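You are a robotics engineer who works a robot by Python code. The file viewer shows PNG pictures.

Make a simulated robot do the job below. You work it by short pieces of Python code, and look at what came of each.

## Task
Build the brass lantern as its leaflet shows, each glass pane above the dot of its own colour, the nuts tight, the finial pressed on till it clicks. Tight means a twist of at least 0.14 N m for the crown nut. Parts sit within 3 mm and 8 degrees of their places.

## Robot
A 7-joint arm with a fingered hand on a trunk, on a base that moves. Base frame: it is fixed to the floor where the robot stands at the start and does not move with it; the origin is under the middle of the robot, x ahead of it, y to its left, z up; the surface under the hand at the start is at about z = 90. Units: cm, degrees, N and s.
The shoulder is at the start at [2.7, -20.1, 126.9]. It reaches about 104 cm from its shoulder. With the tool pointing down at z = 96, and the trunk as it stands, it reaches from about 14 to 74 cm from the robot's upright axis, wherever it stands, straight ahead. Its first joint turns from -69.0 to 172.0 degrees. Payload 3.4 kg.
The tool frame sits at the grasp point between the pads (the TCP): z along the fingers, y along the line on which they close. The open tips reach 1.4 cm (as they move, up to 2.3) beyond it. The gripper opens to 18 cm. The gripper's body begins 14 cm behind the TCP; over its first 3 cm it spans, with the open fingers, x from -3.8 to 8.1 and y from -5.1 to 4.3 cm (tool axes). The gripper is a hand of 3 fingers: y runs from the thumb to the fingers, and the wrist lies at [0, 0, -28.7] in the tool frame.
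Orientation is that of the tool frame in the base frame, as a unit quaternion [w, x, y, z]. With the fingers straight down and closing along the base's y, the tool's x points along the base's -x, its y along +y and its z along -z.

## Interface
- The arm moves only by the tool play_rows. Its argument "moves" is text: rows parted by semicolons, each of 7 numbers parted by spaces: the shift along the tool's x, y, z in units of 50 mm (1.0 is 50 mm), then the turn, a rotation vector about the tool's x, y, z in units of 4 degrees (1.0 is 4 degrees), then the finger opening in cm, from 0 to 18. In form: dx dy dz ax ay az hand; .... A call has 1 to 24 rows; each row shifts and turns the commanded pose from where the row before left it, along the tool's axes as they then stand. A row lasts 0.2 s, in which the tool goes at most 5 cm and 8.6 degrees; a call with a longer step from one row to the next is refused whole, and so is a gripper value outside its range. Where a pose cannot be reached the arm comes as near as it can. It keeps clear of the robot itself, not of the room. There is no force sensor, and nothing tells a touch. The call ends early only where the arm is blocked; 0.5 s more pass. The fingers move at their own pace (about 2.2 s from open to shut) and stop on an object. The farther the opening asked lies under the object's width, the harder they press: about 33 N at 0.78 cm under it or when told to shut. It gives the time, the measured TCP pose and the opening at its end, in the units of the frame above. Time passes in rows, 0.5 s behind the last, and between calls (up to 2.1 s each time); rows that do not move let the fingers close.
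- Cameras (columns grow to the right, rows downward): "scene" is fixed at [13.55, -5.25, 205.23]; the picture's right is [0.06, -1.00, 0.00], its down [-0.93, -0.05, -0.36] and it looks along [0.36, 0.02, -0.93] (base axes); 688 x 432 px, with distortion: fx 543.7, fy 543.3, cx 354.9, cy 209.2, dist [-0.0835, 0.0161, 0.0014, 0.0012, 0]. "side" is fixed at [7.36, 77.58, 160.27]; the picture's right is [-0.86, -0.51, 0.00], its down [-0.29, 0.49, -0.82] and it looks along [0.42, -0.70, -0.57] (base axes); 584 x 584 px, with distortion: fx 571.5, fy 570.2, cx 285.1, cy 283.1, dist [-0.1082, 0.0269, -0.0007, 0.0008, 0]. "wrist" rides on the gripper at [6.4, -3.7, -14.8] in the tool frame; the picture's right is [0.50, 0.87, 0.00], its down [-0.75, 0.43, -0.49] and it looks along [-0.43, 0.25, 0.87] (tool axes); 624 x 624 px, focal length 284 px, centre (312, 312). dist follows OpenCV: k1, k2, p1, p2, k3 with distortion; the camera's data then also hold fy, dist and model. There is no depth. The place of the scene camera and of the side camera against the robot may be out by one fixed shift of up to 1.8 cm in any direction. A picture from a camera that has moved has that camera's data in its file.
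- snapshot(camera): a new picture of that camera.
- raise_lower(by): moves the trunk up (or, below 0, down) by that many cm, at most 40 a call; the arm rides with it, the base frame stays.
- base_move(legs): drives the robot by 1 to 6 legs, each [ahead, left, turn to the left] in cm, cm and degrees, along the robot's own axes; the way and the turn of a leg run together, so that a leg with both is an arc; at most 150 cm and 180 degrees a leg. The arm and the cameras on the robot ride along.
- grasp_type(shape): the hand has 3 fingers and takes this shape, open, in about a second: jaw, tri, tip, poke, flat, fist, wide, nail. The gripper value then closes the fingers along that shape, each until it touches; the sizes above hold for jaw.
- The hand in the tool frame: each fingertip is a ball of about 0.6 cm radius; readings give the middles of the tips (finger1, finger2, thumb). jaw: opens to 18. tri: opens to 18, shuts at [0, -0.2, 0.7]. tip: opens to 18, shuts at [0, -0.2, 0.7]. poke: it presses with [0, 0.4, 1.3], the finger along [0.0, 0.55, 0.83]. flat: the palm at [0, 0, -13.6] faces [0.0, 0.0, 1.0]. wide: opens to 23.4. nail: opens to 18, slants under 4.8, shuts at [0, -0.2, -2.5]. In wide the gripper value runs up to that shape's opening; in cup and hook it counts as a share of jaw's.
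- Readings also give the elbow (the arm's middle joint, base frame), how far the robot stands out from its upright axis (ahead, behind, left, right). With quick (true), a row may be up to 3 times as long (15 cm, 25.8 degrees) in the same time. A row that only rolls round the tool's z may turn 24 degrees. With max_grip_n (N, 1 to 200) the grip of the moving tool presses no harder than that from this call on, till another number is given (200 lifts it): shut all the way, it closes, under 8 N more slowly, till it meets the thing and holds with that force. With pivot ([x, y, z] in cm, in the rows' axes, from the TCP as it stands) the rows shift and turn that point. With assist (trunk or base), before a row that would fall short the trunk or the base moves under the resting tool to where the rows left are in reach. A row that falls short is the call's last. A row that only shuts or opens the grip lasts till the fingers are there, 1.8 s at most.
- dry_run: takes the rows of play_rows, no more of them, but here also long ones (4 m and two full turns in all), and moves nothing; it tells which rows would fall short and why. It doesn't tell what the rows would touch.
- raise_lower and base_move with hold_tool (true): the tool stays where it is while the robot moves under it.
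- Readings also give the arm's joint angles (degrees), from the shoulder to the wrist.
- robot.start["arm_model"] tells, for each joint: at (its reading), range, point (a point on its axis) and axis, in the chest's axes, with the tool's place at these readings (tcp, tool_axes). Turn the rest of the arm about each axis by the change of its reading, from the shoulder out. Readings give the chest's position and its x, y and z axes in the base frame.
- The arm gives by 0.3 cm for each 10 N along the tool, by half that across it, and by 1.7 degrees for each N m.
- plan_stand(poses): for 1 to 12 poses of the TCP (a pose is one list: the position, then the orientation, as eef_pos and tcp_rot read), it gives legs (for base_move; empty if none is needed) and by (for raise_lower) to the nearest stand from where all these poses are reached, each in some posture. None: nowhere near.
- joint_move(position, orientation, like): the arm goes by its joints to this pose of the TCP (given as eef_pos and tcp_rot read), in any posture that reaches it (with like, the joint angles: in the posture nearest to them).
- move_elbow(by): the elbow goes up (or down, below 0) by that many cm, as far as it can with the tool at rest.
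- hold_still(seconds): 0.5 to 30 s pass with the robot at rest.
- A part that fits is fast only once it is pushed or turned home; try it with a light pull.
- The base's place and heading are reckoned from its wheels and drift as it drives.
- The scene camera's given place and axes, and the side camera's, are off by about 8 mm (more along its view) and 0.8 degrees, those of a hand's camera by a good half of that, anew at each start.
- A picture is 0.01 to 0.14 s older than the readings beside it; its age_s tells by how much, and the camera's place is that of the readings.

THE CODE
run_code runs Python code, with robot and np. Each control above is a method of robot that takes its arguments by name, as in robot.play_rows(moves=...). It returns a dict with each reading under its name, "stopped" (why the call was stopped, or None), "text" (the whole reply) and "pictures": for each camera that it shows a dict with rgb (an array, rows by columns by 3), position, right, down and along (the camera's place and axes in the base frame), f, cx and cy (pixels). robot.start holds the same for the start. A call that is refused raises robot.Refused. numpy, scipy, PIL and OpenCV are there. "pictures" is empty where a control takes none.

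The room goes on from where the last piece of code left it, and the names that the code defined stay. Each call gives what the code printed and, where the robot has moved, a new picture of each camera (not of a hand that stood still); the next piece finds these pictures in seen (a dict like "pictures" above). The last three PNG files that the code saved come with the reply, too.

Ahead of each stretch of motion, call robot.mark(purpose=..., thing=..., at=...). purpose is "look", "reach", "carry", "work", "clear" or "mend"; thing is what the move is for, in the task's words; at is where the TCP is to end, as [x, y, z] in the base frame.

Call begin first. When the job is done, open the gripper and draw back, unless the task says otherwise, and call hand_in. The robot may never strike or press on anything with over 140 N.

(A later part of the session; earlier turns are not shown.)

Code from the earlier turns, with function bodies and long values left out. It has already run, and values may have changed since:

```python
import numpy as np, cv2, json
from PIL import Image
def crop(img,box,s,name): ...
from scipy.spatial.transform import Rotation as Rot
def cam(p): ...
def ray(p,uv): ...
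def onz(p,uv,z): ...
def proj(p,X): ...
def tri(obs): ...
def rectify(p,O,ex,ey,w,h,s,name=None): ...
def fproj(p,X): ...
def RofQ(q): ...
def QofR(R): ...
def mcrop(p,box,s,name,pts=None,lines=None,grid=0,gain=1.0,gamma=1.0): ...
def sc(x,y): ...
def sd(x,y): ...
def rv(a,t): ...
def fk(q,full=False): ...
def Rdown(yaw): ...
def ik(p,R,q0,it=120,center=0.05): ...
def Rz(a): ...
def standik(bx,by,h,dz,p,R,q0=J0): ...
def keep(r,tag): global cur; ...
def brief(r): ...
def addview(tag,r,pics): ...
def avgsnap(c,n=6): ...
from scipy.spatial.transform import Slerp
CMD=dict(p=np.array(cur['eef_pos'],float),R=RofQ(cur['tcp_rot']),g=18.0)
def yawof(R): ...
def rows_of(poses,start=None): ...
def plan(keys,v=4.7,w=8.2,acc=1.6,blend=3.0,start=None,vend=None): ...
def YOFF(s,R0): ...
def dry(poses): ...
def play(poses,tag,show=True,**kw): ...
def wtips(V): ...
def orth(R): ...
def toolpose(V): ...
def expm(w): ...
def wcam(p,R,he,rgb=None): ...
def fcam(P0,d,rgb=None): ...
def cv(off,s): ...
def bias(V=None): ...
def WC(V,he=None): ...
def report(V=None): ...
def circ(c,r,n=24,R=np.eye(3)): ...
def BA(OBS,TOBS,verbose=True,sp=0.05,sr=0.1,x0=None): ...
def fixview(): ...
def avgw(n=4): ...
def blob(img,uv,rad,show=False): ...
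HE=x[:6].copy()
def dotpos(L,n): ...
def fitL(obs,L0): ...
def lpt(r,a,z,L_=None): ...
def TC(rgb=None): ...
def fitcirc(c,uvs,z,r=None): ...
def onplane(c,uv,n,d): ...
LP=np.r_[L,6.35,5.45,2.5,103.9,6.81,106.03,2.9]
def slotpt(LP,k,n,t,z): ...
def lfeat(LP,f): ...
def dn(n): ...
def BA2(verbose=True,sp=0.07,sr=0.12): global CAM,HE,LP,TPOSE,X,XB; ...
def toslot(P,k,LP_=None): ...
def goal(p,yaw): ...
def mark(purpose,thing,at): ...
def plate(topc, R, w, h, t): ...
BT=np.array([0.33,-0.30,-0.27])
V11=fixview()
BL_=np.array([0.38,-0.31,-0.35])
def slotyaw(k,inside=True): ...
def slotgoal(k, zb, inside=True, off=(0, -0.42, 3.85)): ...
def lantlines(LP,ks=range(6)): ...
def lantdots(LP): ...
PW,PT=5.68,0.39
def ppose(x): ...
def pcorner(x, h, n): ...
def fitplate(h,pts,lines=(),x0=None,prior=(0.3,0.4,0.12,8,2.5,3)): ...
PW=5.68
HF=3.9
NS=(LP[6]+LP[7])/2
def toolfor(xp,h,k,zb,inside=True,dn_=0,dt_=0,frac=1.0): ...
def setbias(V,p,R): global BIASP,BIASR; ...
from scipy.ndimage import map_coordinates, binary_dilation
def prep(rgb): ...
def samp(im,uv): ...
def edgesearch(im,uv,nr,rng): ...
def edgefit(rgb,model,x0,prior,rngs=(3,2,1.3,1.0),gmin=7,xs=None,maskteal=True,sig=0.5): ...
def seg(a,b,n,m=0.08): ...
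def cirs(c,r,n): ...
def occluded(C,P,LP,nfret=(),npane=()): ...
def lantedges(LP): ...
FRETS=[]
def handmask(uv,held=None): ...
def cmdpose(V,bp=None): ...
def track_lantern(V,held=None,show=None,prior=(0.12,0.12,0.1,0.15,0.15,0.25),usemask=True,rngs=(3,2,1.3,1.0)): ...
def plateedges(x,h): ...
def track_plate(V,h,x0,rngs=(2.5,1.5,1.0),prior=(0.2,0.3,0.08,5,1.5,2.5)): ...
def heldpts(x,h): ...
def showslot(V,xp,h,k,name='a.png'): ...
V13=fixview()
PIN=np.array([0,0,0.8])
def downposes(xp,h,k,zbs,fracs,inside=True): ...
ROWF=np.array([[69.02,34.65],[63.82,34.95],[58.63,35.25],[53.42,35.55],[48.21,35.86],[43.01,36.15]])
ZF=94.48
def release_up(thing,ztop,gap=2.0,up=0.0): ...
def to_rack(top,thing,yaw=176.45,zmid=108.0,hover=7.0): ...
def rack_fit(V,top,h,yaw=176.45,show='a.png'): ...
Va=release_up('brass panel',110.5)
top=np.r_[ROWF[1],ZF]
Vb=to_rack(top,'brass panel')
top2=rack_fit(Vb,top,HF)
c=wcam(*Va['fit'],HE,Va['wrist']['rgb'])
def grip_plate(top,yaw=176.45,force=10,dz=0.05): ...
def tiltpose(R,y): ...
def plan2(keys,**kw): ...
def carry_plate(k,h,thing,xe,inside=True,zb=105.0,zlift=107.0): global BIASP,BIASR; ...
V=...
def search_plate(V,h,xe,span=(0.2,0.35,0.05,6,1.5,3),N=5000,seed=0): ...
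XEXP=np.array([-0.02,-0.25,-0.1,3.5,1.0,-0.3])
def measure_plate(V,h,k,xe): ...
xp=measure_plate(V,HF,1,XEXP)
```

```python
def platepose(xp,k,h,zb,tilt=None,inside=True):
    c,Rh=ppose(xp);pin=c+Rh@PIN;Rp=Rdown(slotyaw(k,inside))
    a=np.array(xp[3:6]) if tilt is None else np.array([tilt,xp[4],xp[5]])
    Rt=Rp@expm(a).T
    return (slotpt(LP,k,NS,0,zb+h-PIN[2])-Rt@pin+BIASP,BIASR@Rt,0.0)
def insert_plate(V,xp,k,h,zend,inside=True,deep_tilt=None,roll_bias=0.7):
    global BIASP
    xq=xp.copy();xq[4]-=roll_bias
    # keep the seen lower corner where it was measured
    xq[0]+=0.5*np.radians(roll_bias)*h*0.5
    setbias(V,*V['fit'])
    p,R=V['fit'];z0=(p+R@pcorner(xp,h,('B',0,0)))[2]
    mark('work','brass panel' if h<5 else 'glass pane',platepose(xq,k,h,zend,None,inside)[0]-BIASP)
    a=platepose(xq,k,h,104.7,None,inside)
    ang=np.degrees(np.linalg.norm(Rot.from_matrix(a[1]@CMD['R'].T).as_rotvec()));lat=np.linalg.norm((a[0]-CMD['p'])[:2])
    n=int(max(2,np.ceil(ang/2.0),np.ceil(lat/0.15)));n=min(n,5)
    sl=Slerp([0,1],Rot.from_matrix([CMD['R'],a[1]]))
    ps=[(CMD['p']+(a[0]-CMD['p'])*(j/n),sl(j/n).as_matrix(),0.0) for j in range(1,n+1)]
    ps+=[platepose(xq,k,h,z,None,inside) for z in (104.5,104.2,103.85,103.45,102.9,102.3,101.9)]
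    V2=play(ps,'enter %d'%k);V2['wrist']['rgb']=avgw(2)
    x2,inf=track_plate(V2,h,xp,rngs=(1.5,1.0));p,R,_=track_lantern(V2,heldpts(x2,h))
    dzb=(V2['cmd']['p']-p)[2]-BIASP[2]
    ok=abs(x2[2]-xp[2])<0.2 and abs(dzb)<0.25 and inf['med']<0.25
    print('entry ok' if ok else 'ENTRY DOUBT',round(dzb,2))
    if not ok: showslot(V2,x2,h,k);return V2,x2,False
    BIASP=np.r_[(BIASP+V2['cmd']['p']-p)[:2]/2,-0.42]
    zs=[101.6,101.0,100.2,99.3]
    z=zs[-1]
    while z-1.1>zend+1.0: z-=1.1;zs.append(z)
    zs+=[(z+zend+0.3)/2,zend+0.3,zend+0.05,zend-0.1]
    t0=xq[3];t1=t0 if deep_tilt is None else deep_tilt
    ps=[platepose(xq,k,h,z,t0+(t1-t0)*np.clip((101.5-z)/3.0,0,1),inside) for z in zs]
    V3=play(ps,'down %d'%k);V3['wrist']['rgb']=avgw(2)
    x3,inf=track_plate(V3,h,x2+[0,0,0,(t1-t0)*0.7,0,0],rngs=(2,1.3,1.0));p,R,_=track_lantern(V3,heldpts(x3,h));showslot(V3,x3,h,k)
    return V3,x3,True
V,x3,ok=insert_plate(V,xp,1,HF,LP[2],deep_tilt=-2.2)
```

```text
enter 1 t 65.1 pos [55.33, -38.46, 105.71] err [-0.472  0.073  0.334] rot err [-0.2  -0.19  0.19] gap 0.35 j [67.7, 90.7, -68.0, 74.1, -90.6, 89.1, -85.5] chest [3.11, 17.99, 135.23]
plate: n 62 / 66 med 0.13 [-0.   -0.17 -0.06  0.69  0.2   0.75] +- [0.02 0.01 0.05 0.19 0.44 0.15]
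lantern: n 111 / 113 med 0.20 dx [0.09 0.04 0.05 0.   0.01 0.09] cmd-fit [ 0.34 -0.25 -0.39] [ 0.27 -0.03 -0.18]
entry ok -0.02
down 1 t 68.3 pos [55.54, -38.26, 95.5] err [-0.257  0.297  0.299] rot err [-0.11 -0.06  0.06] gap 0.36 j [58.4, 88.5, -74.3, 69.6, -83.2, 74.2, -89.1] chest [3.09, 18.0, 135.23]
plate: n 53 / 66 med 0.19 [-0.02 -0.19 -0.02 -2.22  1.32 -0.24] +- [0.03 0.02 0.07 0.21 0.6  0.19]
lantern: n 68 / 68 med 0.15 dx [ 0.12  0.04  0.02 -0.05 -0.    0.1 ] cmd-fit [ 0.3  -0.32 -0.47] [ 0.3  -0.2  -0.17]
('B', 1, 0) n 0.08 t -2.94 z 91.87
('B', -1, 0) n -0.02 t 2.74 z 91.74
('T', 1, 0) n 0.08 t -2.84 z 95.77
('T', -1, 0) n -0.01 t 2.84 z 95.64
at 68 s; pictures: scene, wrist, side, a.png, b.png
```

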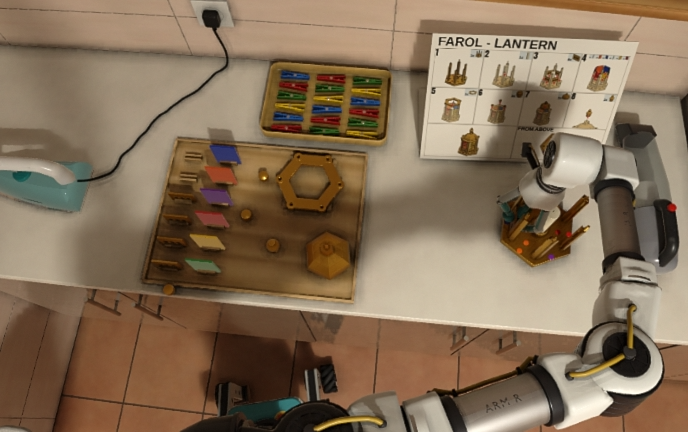

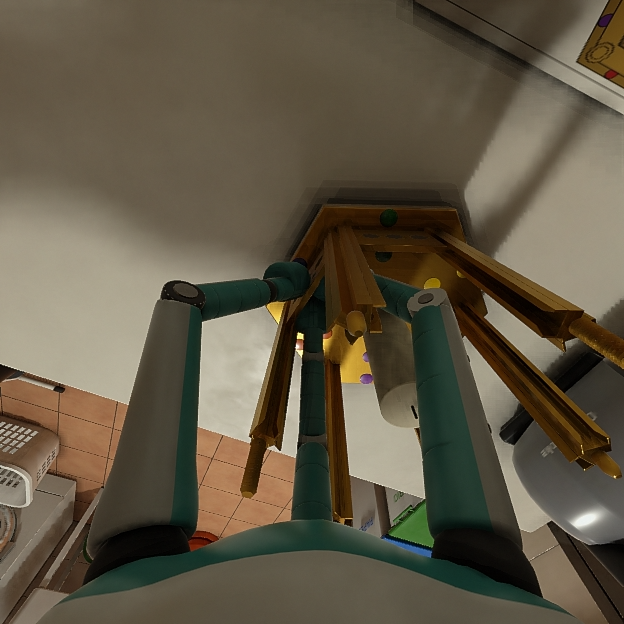

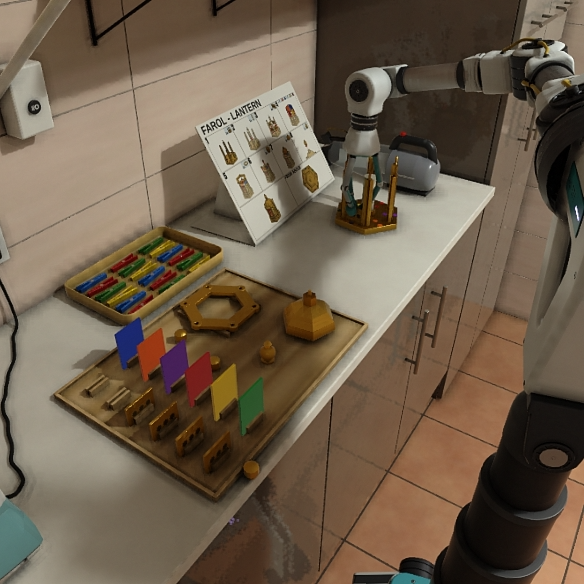

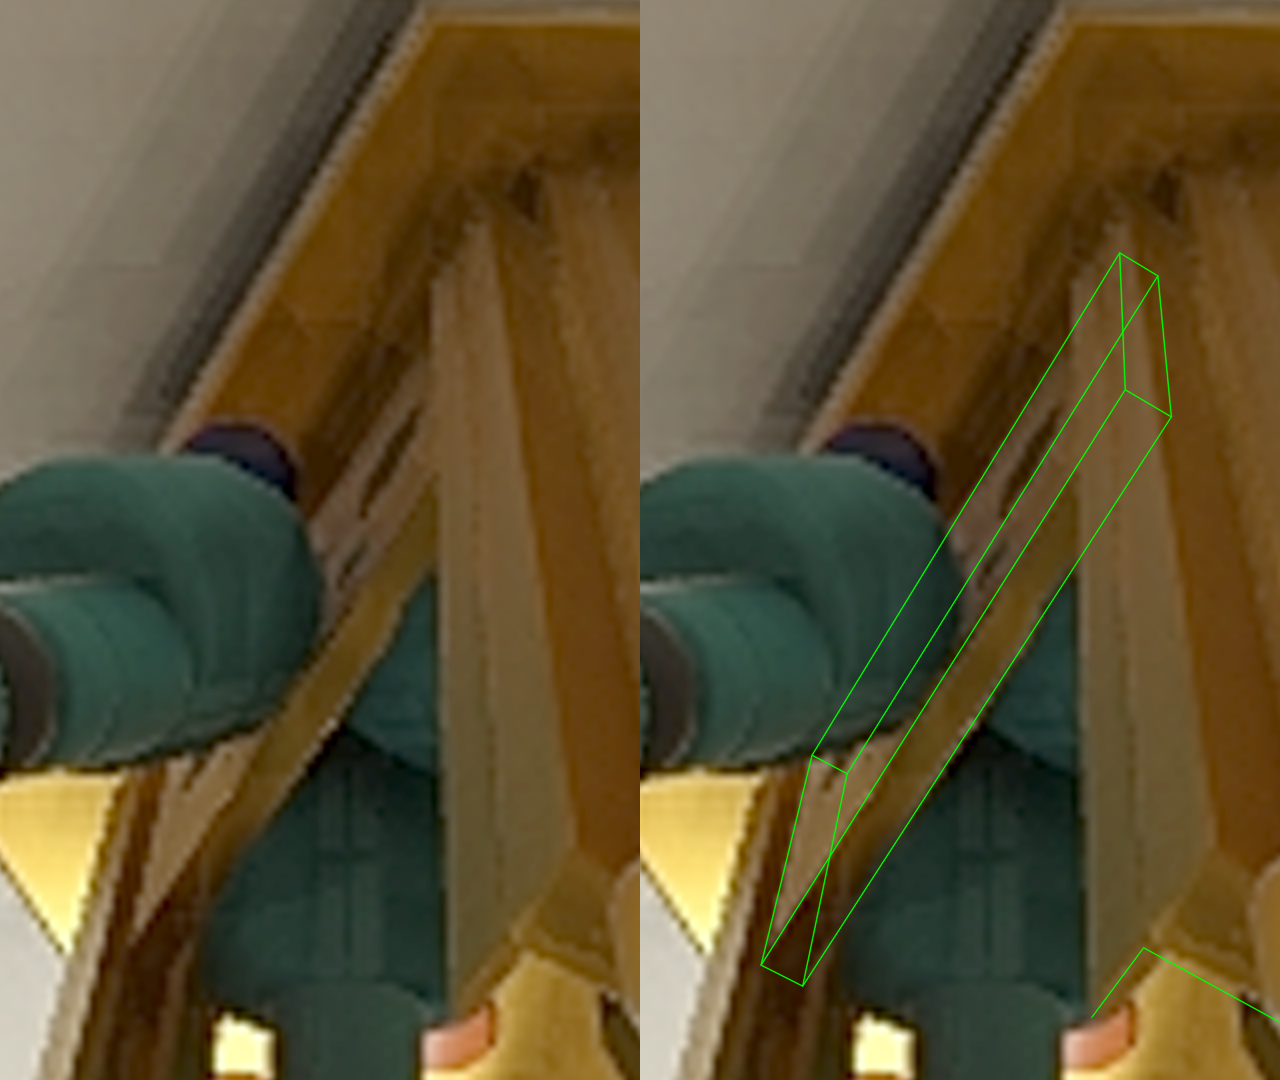

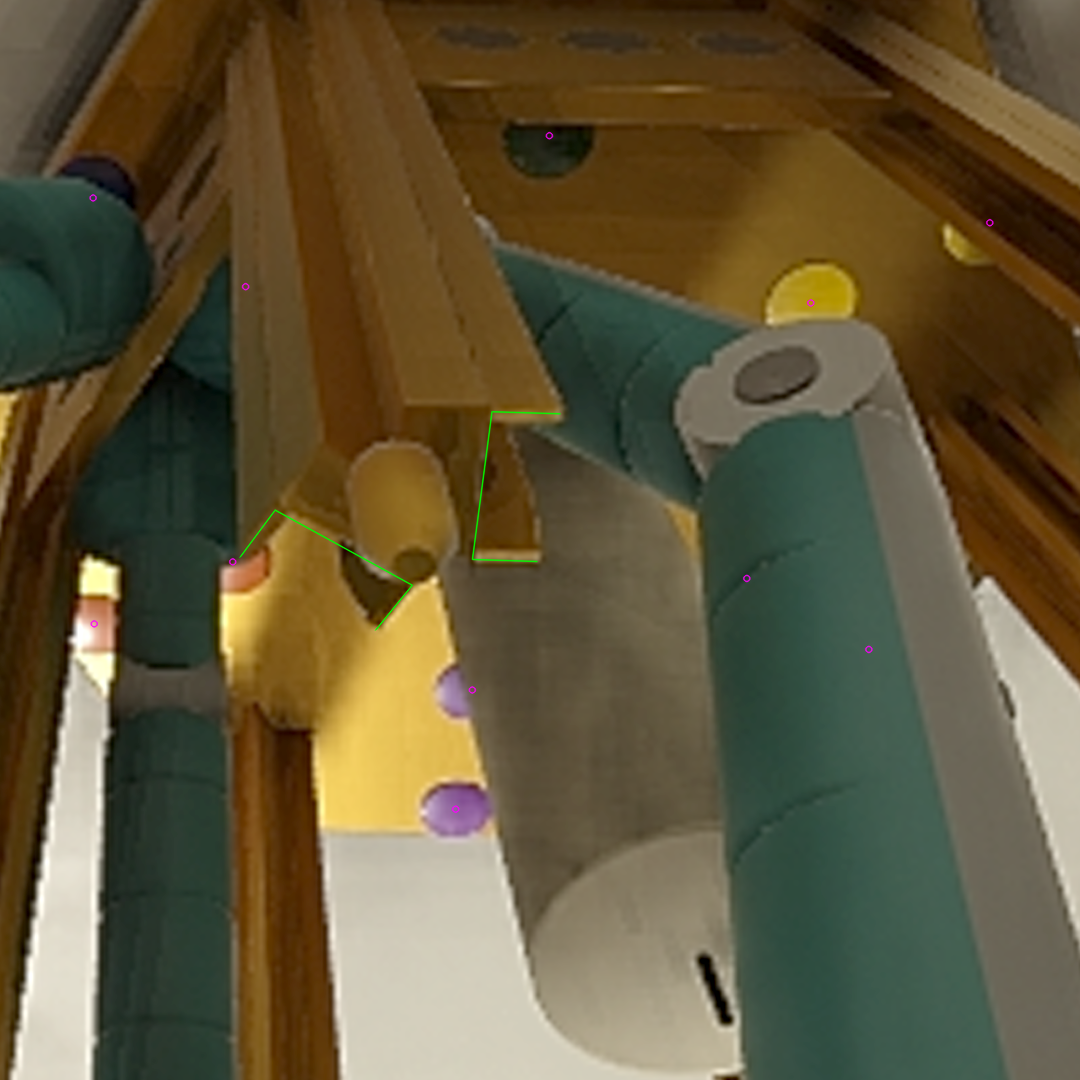

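```python
FRETS.append(1)
XEXP=np.array([-0.01,-0.2,-0.07,1.0,0.3,0.2])
def to_rack(top,thing,yaw=176.45,zmid=108.0,hover=7.0):
    g=np.array(top)+Rdown(yaw)@[0,0.36,0]
    mark('reach',thing,g)
    y0=CMD['yaw'];yy=yaw+0.15;P=CMD['p']
    pre=g+BT+[0,0,hover]
    d=pre[:2]-P[:2];Ltot=np.linalg.norm(d);d/=Ltot
    k1=np.r_[P[:2]+d*16,max(P[2],110.5)+0.8];k2=np.r_[pre[:2]-d*11,max(zmid,pre[2]+2)]
    fr=lambda s:y0+(yy-y0)*s
    ps=plan2([(k1,fr(16/Ltot),None,2.6),(k2,fr((Ltot-11)/Ltot),None,3.4),(pre+[0,0,1.5],yy,None,3.4),(pre,yy,None,3.4)],blend=2.5,v=4.85,w=8.45,acc=1.9)
    r=dry(ps)
    if 'every row is in reach' not in r['text']: raise RuntimeError('reach')
    V=play(ps,'pre '+thing);V['wrist']['rgb']=avgw();return V
def carry_plate(k,h,thing,xe,inside=True,zb=105.0,zlift=106.0):
    global BIASP,BIASR
    BIASP=BL_.copy();BIASR=np.eye(3)
    p,R=toolfor(xe,h,k,zb,inside);p=p+BIASP;y=slotyaw(k,inside)
    mark('carry',thing,slotgoal(k,LP[2]+(0 if h<5 else HF),inside,(0,-0.2,h-0.1))[0])
    P0=CMD['p'].copy();y0=CMD['yaw']
    hi=107.3+h+0.6
    d=p[:2]-P0[:2];Lt=np.linalg.norm(d);d/=Lt
    lift=[(P0+[0,0,2.2],y0,None,0.0,1.5),(np.r_[P0[:2],zlift],y0,None,0.0)]
    rest=[(np.r_[p[:2]-d*17,hi+0.8],y0+(y-y0)*(Lt-17)/Lt,None,0.0),(np.r_[p[:2],hi+0.4],y,R,0.0),(p,y,R,0.0,2.2)]
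    kw=dict(blend=2.0,v=4.85,w=8.45,acc=1.9)
    ps=plan2(lift+rest,**kw)
    r=dry(ps)
    if 'every row is in reach' not in r['text']: raise RuntimeError('reach')
    if len(ps)>24:
        play(plan2(lift,**kw),'lift',show=False);ps=plan2(rest,**kw)
    V=play(ps,'over slot %d'%k);V['wrist']['rgb']=avgw()
    return V,measure_plate(V,h,k,xe)
def next_plate(prev,top,h,k,thing,inside=True,**kw):
    Va=release_up(prev,110.5)
    Va['wrist']['rgb']=avgw(2);track_lantern(Va)
    Vb=to_rack(top,thing,**kw)
    t2=rack_fit(Vb,top,h,show='c.png');print(t2)
    if np.linalg.norm(t2-top)>0.3: raise RuntimeError('rack fit')
    grip_plate(t2)
    if not 0.2<cur['finger_gap']<0.7: raise RuntimeError('grip')
    return carry_plate(k,h,thing,XEXP,inside,zlift=106.0 if h<5 else 109.5)
V,xp=next_plate('brass panel',np.r_[ROWF[2],ZF],HF,2,'brass panel')
```

```text
clear brass panel t 71.5 pos [55.39, -38.3, 110.53] err [-0.407  0.257  0.38 ] rot err [-0.1   0.06  0.06] gap 2.17 j [67.7, 90.6, -61.0, 71.9, -90.0, 95.9, -87.5] chest [3.11, 18.0, 135.22]
lantern: n 115 / 124 med 0.23 dx [ 0.02  0.07 -0.    0.03  0.02  0.12] cmd-fit [ 0.39 -0.31 -0.4 ] [ 0.26 -0.24 -0.22]
18 rows; dry: every row is in reach
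fingertips at the last pose, as now bent (base frame): [[57.3, 33.7, 100.7], [57.5, 36.7, 100.7], [60.0, 35.1, 100.7]]
pre brass panel t 76.0 pos [58.3, 35.29, 101.53] err [-0.301  0.318  0.32 ] rot err [ 0.16 -0.    0.16] gap 3.37 j [77.6, 13.1, -76.1, 69.8, -105.6, 95.7, 69.2] chest [3.31, 18.65, 135.4]
rack: n 39 med 0.09 shift (tool) [ 0.05 -0.12 -0.    0.   -0.    0.13]
[58.749 35.19  94.482]
grip t 79.0 pos [58.46, 35.08, 94.53] err [-0.259  0.168  0.268] rot err [-0.    0.    0.16] gap 0.53 j [72.7, 12.8, -78.7, 67.2, -108.7, 89.9, 67.6] chest [3.32, 18.63, 135.4]
tips [[0.39, 0.44, 0.79], [-0.38, 0.46, 0.61], [-0.04, -0.82, 0.56]]
24 rows; dry: every row is in reach
fingertips at the last pose, as now bent (base frame): [[50.8, -40.3, 108.1], [50.2, -40.9, 108.2], [49.6, -39.8, 108.1]]
over slot 2 t 84.8 pos [50.19, -40.42, 108.68] err [-0.327  0.11   0.197] rot err [-0.27  0.04 -0.03] gap 0.53 j [70.9, 99.2, -70.0, 80.9, -88.6, 90.6, -146.3] chest [3.1, 18.03, 135.02]
search 0.97 [-0.24 -0.19 -0.11 -0.4  -1.12  1.35]
plate: n 63 / 66 med 0.14 [-0.19 -0.21 -0.13  0.34  1.75  0.42] +- [0.02 0.01 0.04 0.17 0.41 0.13]
lantern: n 105 / 108 med 0.20 dx [ 0.08  0.06  0.04  0.01 -0.06  0.08] cmd-fit [ 0.32 -0.26 -0.35] [ 0.3  -0.1   0.03]
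('B', 1, 0) n -0.14 t -2.73 z 105.13
('B', -1, 0) n -0.11 t 2.95 z 105.01
('T', 1, 0) n -0.08 t -2.65 z 109.02
('T', -1, 0) n -0.06 t 3.02 z 108.91
at 85 s; pictures: scene, wrist, side, c.png, a.png, b.png
```

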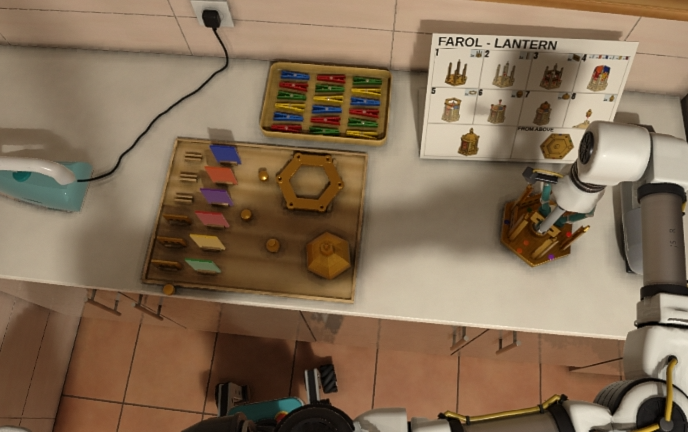

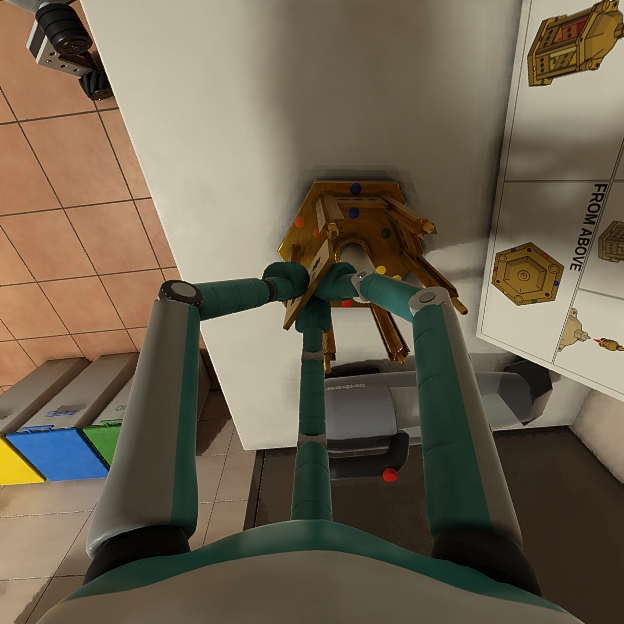

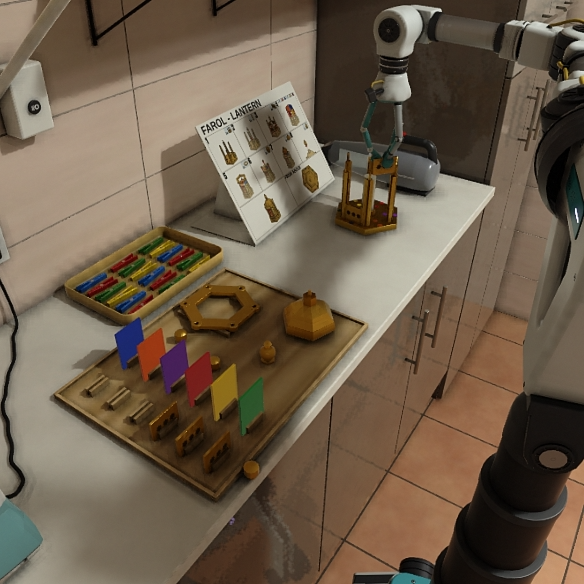

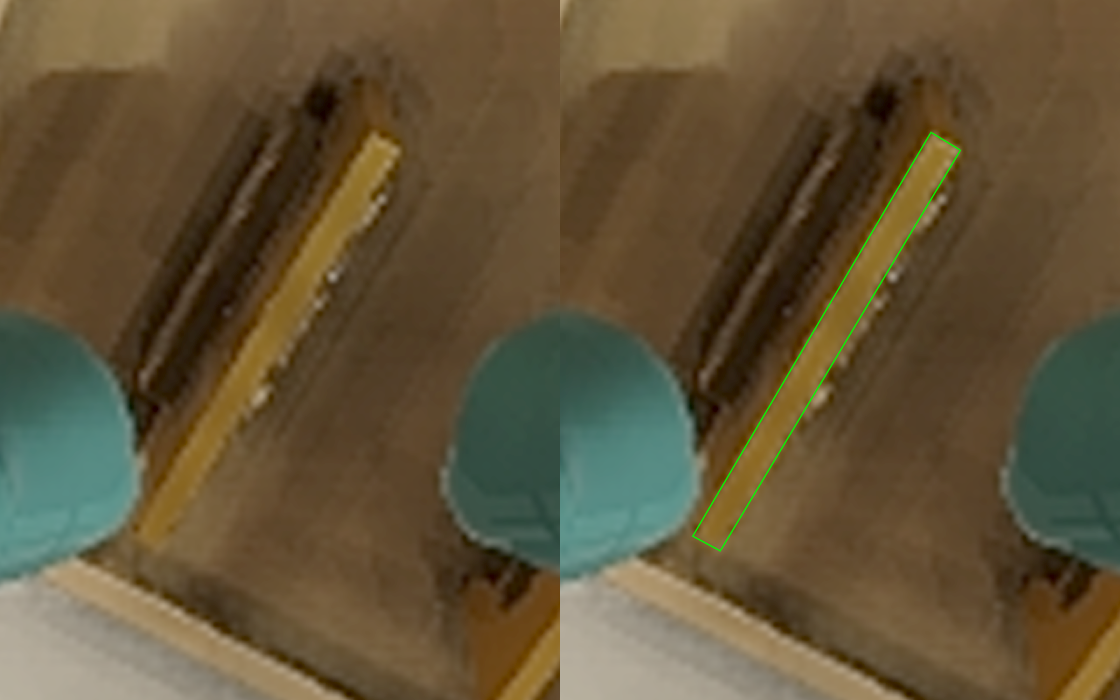

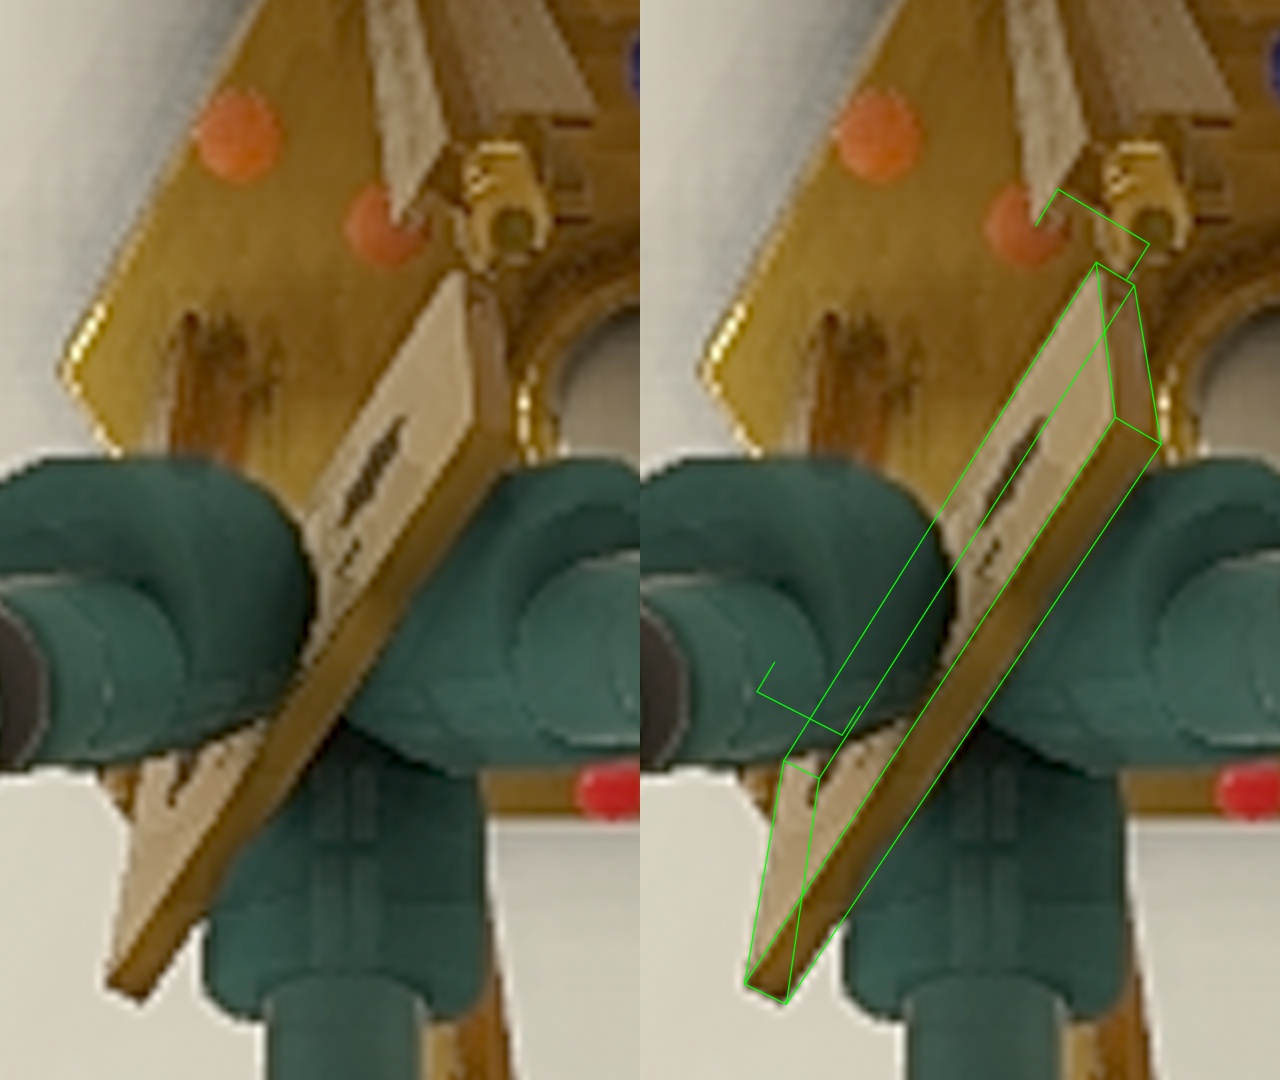

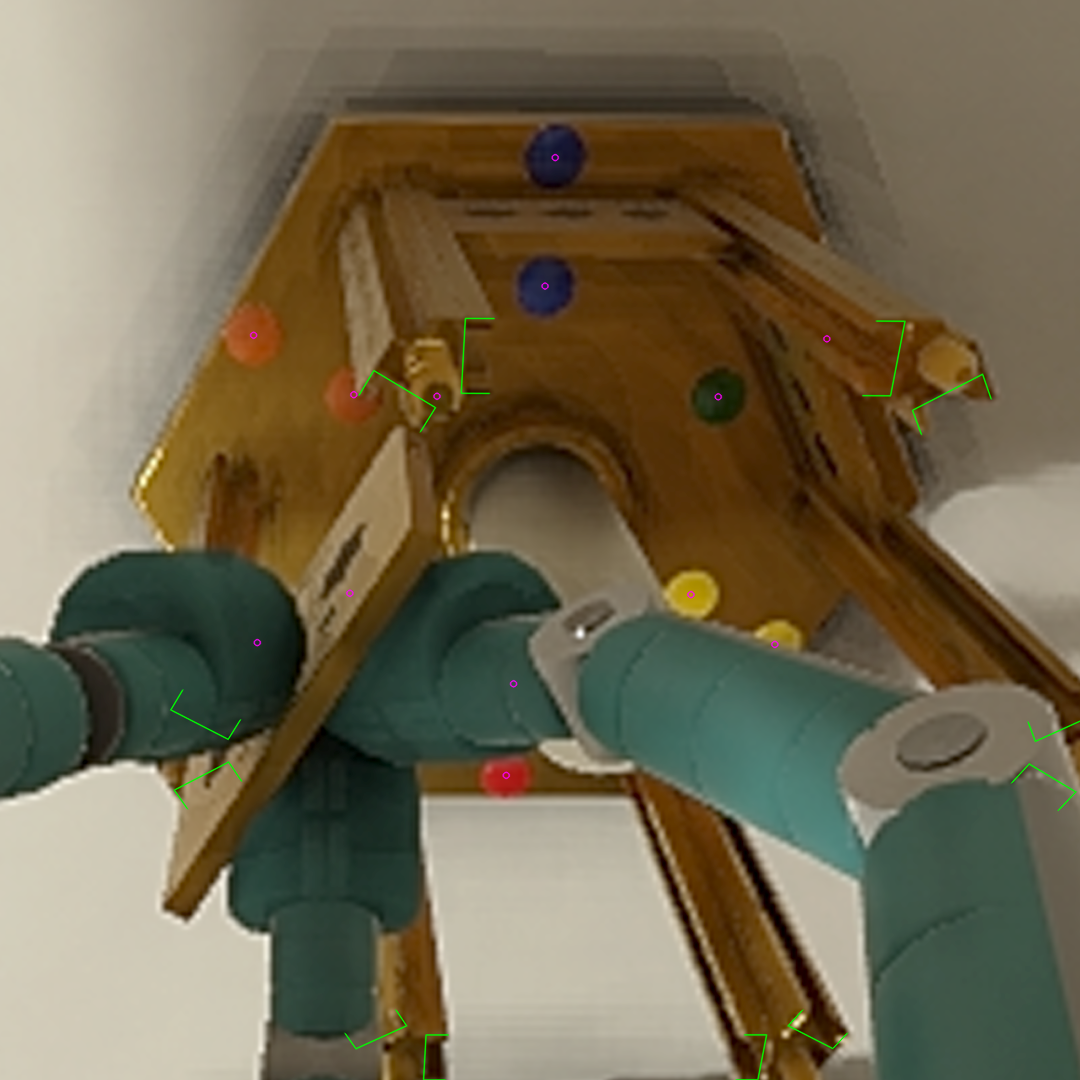

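```python
xp[4]=0.8
V,x3,ok=insert_plate(V,xp,2,HF,LP[2],deep_tilt=-2.5)
```

```text
enter 2 t 87.0 pos [50.17, -40.24, 106.24] err [-0.403  0.108  0.925] rot err [-0.33 -0.11 -0.12] gap 0.66 j [69.0, 99.0, -72.5, 80.4, -86.8, 86.6, -146.7] chest [3.0, 18.09, 134.94]
plate: n 47 / 66 med 0.37 [-0.23 -0.17 -0.15  0.33  1.56  1.28] +- [0.03 0.02 0.08 0.36 0.72 0.24]
lantern: n 112 / 114 med 0.19 dx [-0.    0.18  0.13  0.   -0.07  0.09] cmd-fit [ 0.47 -0.24 -0.91] [0.35 0.12 0.13]
ENTRY DOUBT -0.56
('B', 1, 0) n 0.00 t -2.79 z 102.56
('B', -1, 0) n 0.10 t 2.89 z 102.40
('T', 1, 0) n 0.02 t -2.68 z 106.45
('T', -1, 0) n 0.11 t 3.00 z 106.30
at 87 s; pictures: scene, wrist, side, a.png, b.png
```

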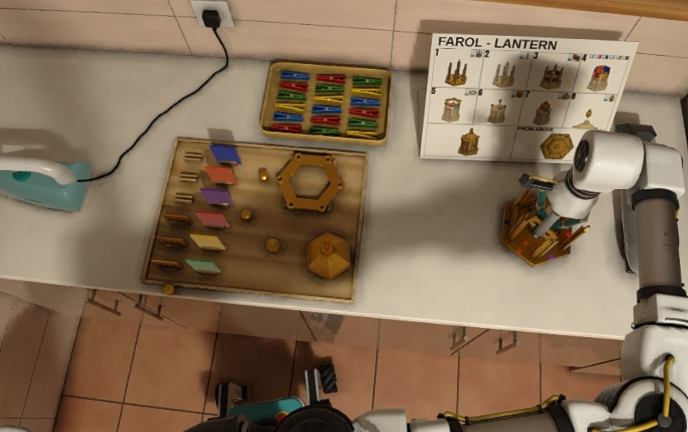

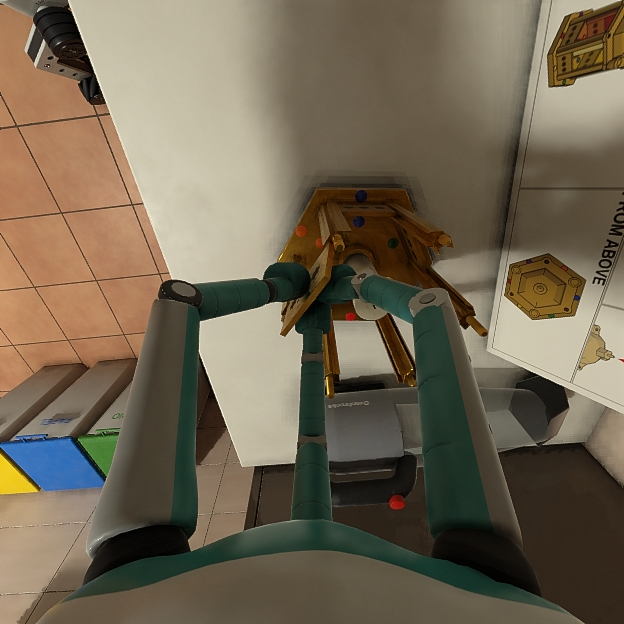

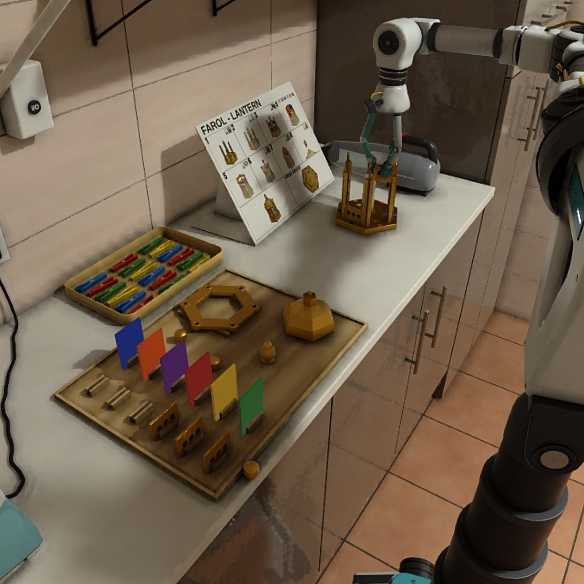

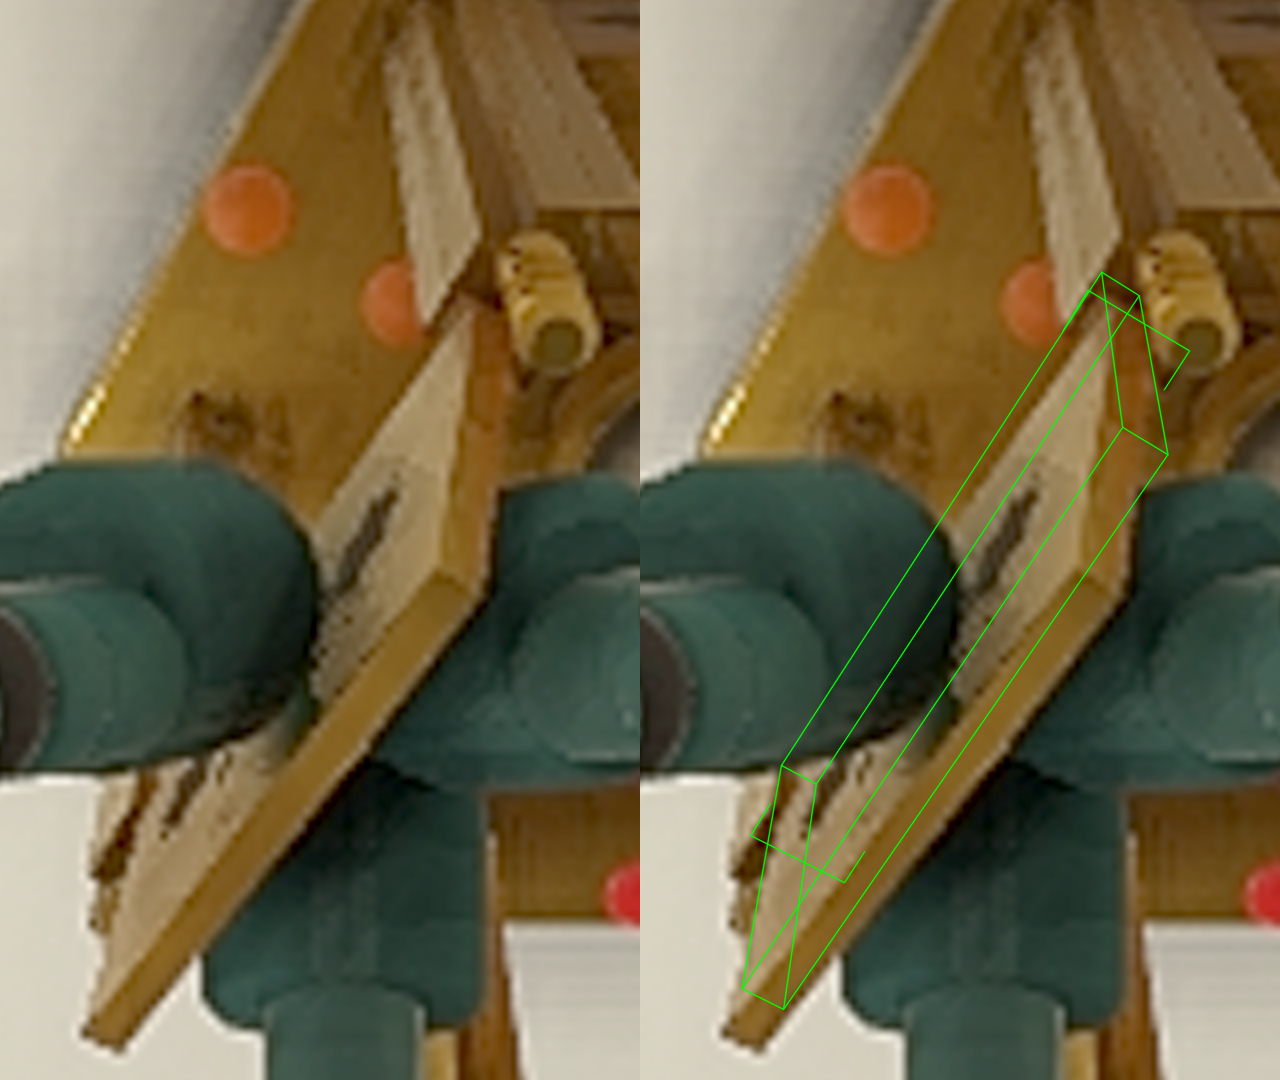

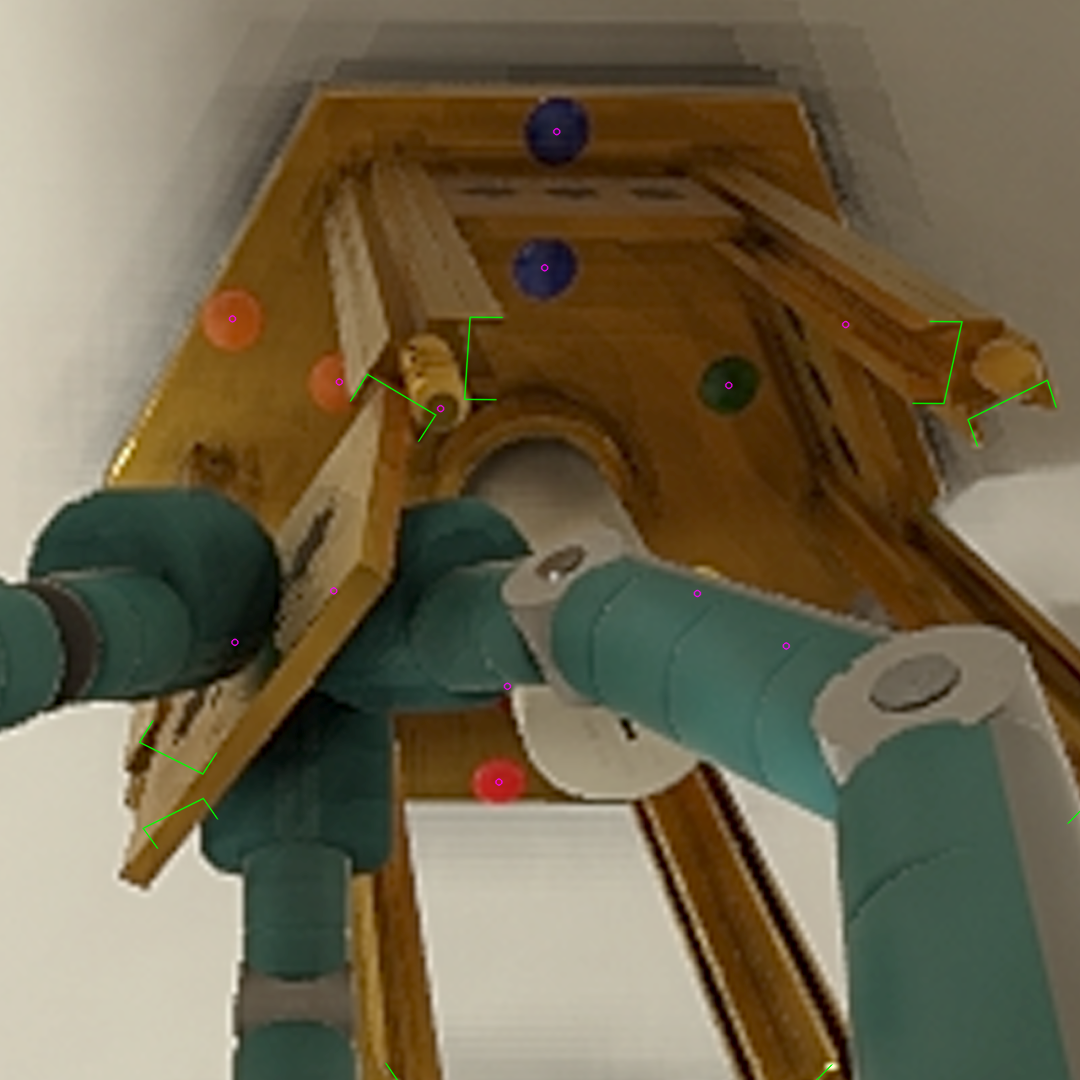

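```python
f=cv((270,205),8)
xs=fitplate(HF,[(('T',1,-1),f(441,568)),(('T',1,1),f(487,591)),(('T',-1,-1),f(80,1033)),(('T',-1,1),f(120,1056))],
 [(('T',1,-1),('B',1,-1),f(470,330)),(('T',1,1),('B',1,1),f(512,370)),(('B',1,-1),('B',-1,-1),f(325,505)),(('B',1,-1),('B',-1,-1),f(440,335)),(('T',-1,-1),('B',-1,-1),f(112,915))],x0=[-0.6,-0.2,-1,0,15,0],prior=(1,0.3,1,5,15,5))
c=TC()
def mod(x):
    A,B=plateedges(x,HF);return fproj(c,A),fproj(c,B)
xr,inf=edgefit(V['wrist']['rgb'],mod,xs,np.array((0.5,0.3,0.5,5,5,3)),rngs=(1.3,1.0,1.0),gmin=4,sig=0.4);print(xr,inf['med'],inf['sd'])
showslot(V,xr,HF,2)
print(V['tips'],V['cmd']['p']-V['fit'][0])
```

```text
plate [-0.75 -0.17 -0.89  1.2  14.65  0.33] +- [0.05 0.03 0.11 0.29 0.53 0.26] res [-0.6 -0.7  0.3  0.5 -0.1  0.7  0.5 -0.5 -0.3  0.3 -0.8  0.7  0.1]
[-0.75  -0.191 -0.942  0.457 15.21  -0.001] 0.1233106185908687 [0.025 0.017 0.064 0.168 0.313 0.139]
('B', 1, 0) n 0.11 t -3.08 z 104.15
('B', -1, 0) n 0.08 t 2.40 z 102.66
('T', 1, 0) n 0.11 t -2.06 z 107.91
('T', -1, 0) n 0.07 t 3.42 z 106.42
[[ 0.29  0.43  0.6 ]
 [-0.45  0.37  0.59]
 [ 0.01 -0.68  0.6 ]] [ 0.473 -0.238 -0.909]
at 87 s; pictures: a.png, b.png
```

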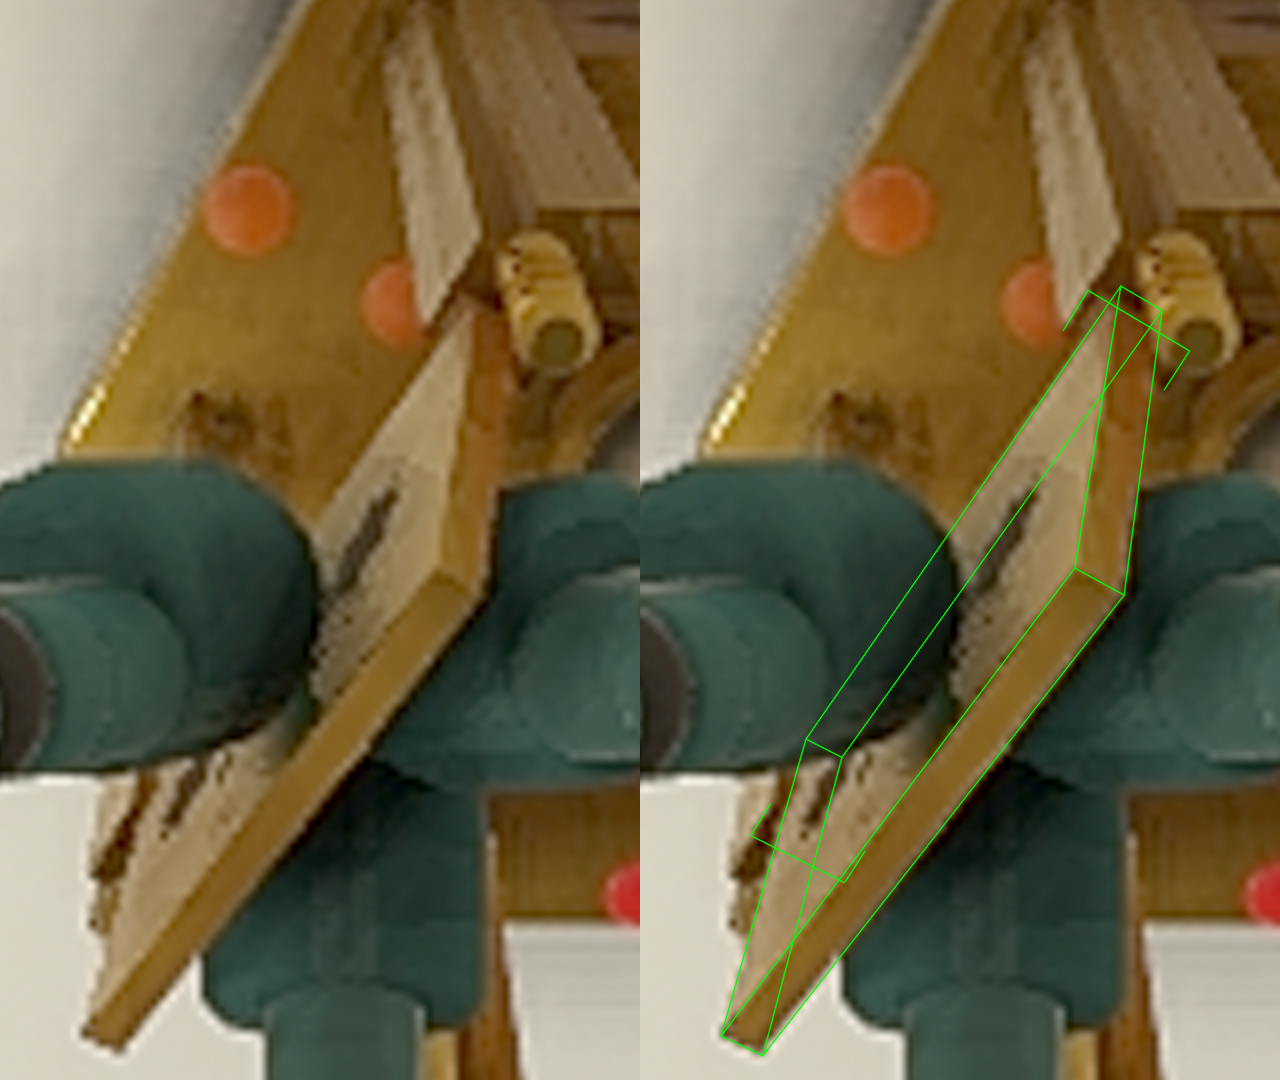

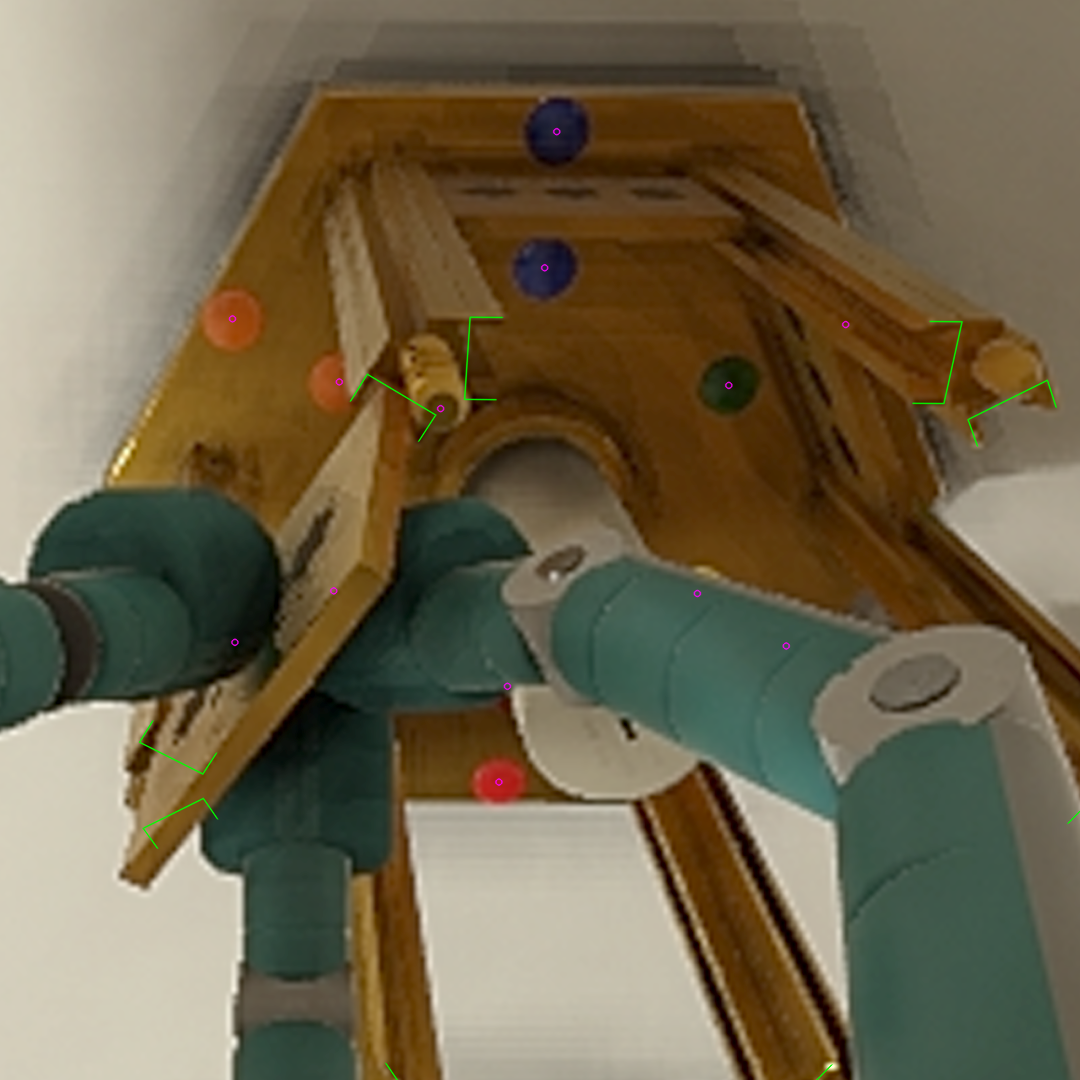

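```python
HF=3.8
def cornerpose(xp,h,k,tc,zc,roll,inside=True,tilt=None,handroll=None):
    """tool pose with the plate's +x lower corner at lateral tc (along tool x) and height zc, plate rolled by roll"""
    Rs=Rdown(slotyaw(k,inside));Rp=Rs@expm([0,roll,0])
    corner=slotpt(LP,k,NS,0,zc)+Rs[:,0]*tc
    top=corner-Rp@np.array([PW/2,0,h])
    c,Rh=ppose(xp);pin_t=np.array([0,c[1]+(Rh[1,2]*(0.65-c[2])),0.65]);pin_p=Rh.T@(pin_t-c)
    a=np.array(xp[3:6],float)
    if tilt is not None: a[0]=tilt
    if handroll is not None: a[1]=handroll
    Rt=Rp@expm(a).T
    return (top+Rp@pin_p-Rt@pin_t+BIASP,BIASR@Rt,0.0)
xr,inf=edgefit(V['wrist']['rgb'],mod,xr,np.array((0.5,0.3,0.5,5,5,3)),rngs=(1.3,1.0,1.0),gmin=4,sig=0.4);print(xr)
BIASP=np.array([0.36,-0.26,-0.37]);BIASR=expm([0.3,-0.05,0.05])
ps=[cornerpose(xr,HF,2,t,z,r) for t,z,r in ((3.02,104.15,15.0),(3.0,104.5,14.5),(2.99,104.7,12),(2.98,104.75,9),(2.97,104.75,6),(2.96,104.75,4.3),(2.96,104.75,4))]
print([(q[0]-CMD['p']).round(2) for q in ps]);dry(ps)
mark('mend','brass panel',ps[-1][0]-BIASP)
V=play(ps,'mend F3');V['wrist']['rgb']=avgw()
xp=measure_plate(V,HF,2,xr)
```

```text
[-0.703 -0.216 -1.046  0.644 15.689 -0.182]
[array([-0.07, -0.17,  0.35]), array([-0.07, -0.17,  0.72]), array([-0.02, -0.12,  1.05]), array([ 0.04, -0.04,  1.26]), array([0.11, 0.04, 1.4 ]), array([0.15, 0.09, 1.48]), array([0.16, 0.1 , 1.49])]
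7 rows; dry: every row is in reach
fingertips at the last pose, as now bent (base frame): [[50.8, -40.2, 106.5], [50.3, -40.8, 106.6], [49.8, -39.7, 106.5]]
mend F3 t 88.8 pos [50.43, -40.0, 107.05] err [-0.3    0.248  0.242] rot err [-0.08  0.16  0.08] gap 0.65 j [69.1, 92.7, -67.3, 80.8, -99.0, 98.6, -140.8] chest [3.2, 18.06, 134.96]
search 0.93 [-0.66 -0.28 -1.04 -0.17 14.77  0.07]
plate: n 61 / 66 med 0.13 [-0.64 -0.27 -1.03 -0.25 15.91  0.62] +- [0.02 0.01 0.05 0.16 0.33 0.13]
lantern: n 113 / 115 med 0.12 dx [ 0.06  0.07 -0.08  0.03 -0.02  0.21] cmd-fit [ 0.31 -0.29 -0.3 ] [ 0.16 -0.03 -0.12]
('B', 1, 0) n -0.05 t -3.09 z 104.66
('B', -1, 0) n 0.00 t 2.58 z 104.23
('T', 1, 0) n 0.01 t -2.80 z 108.45
('T', -1, 0) n 0.06 t 2.86 z 108.02
at 89 s; pictures: scene, wrist, side, a.png, b.png
```

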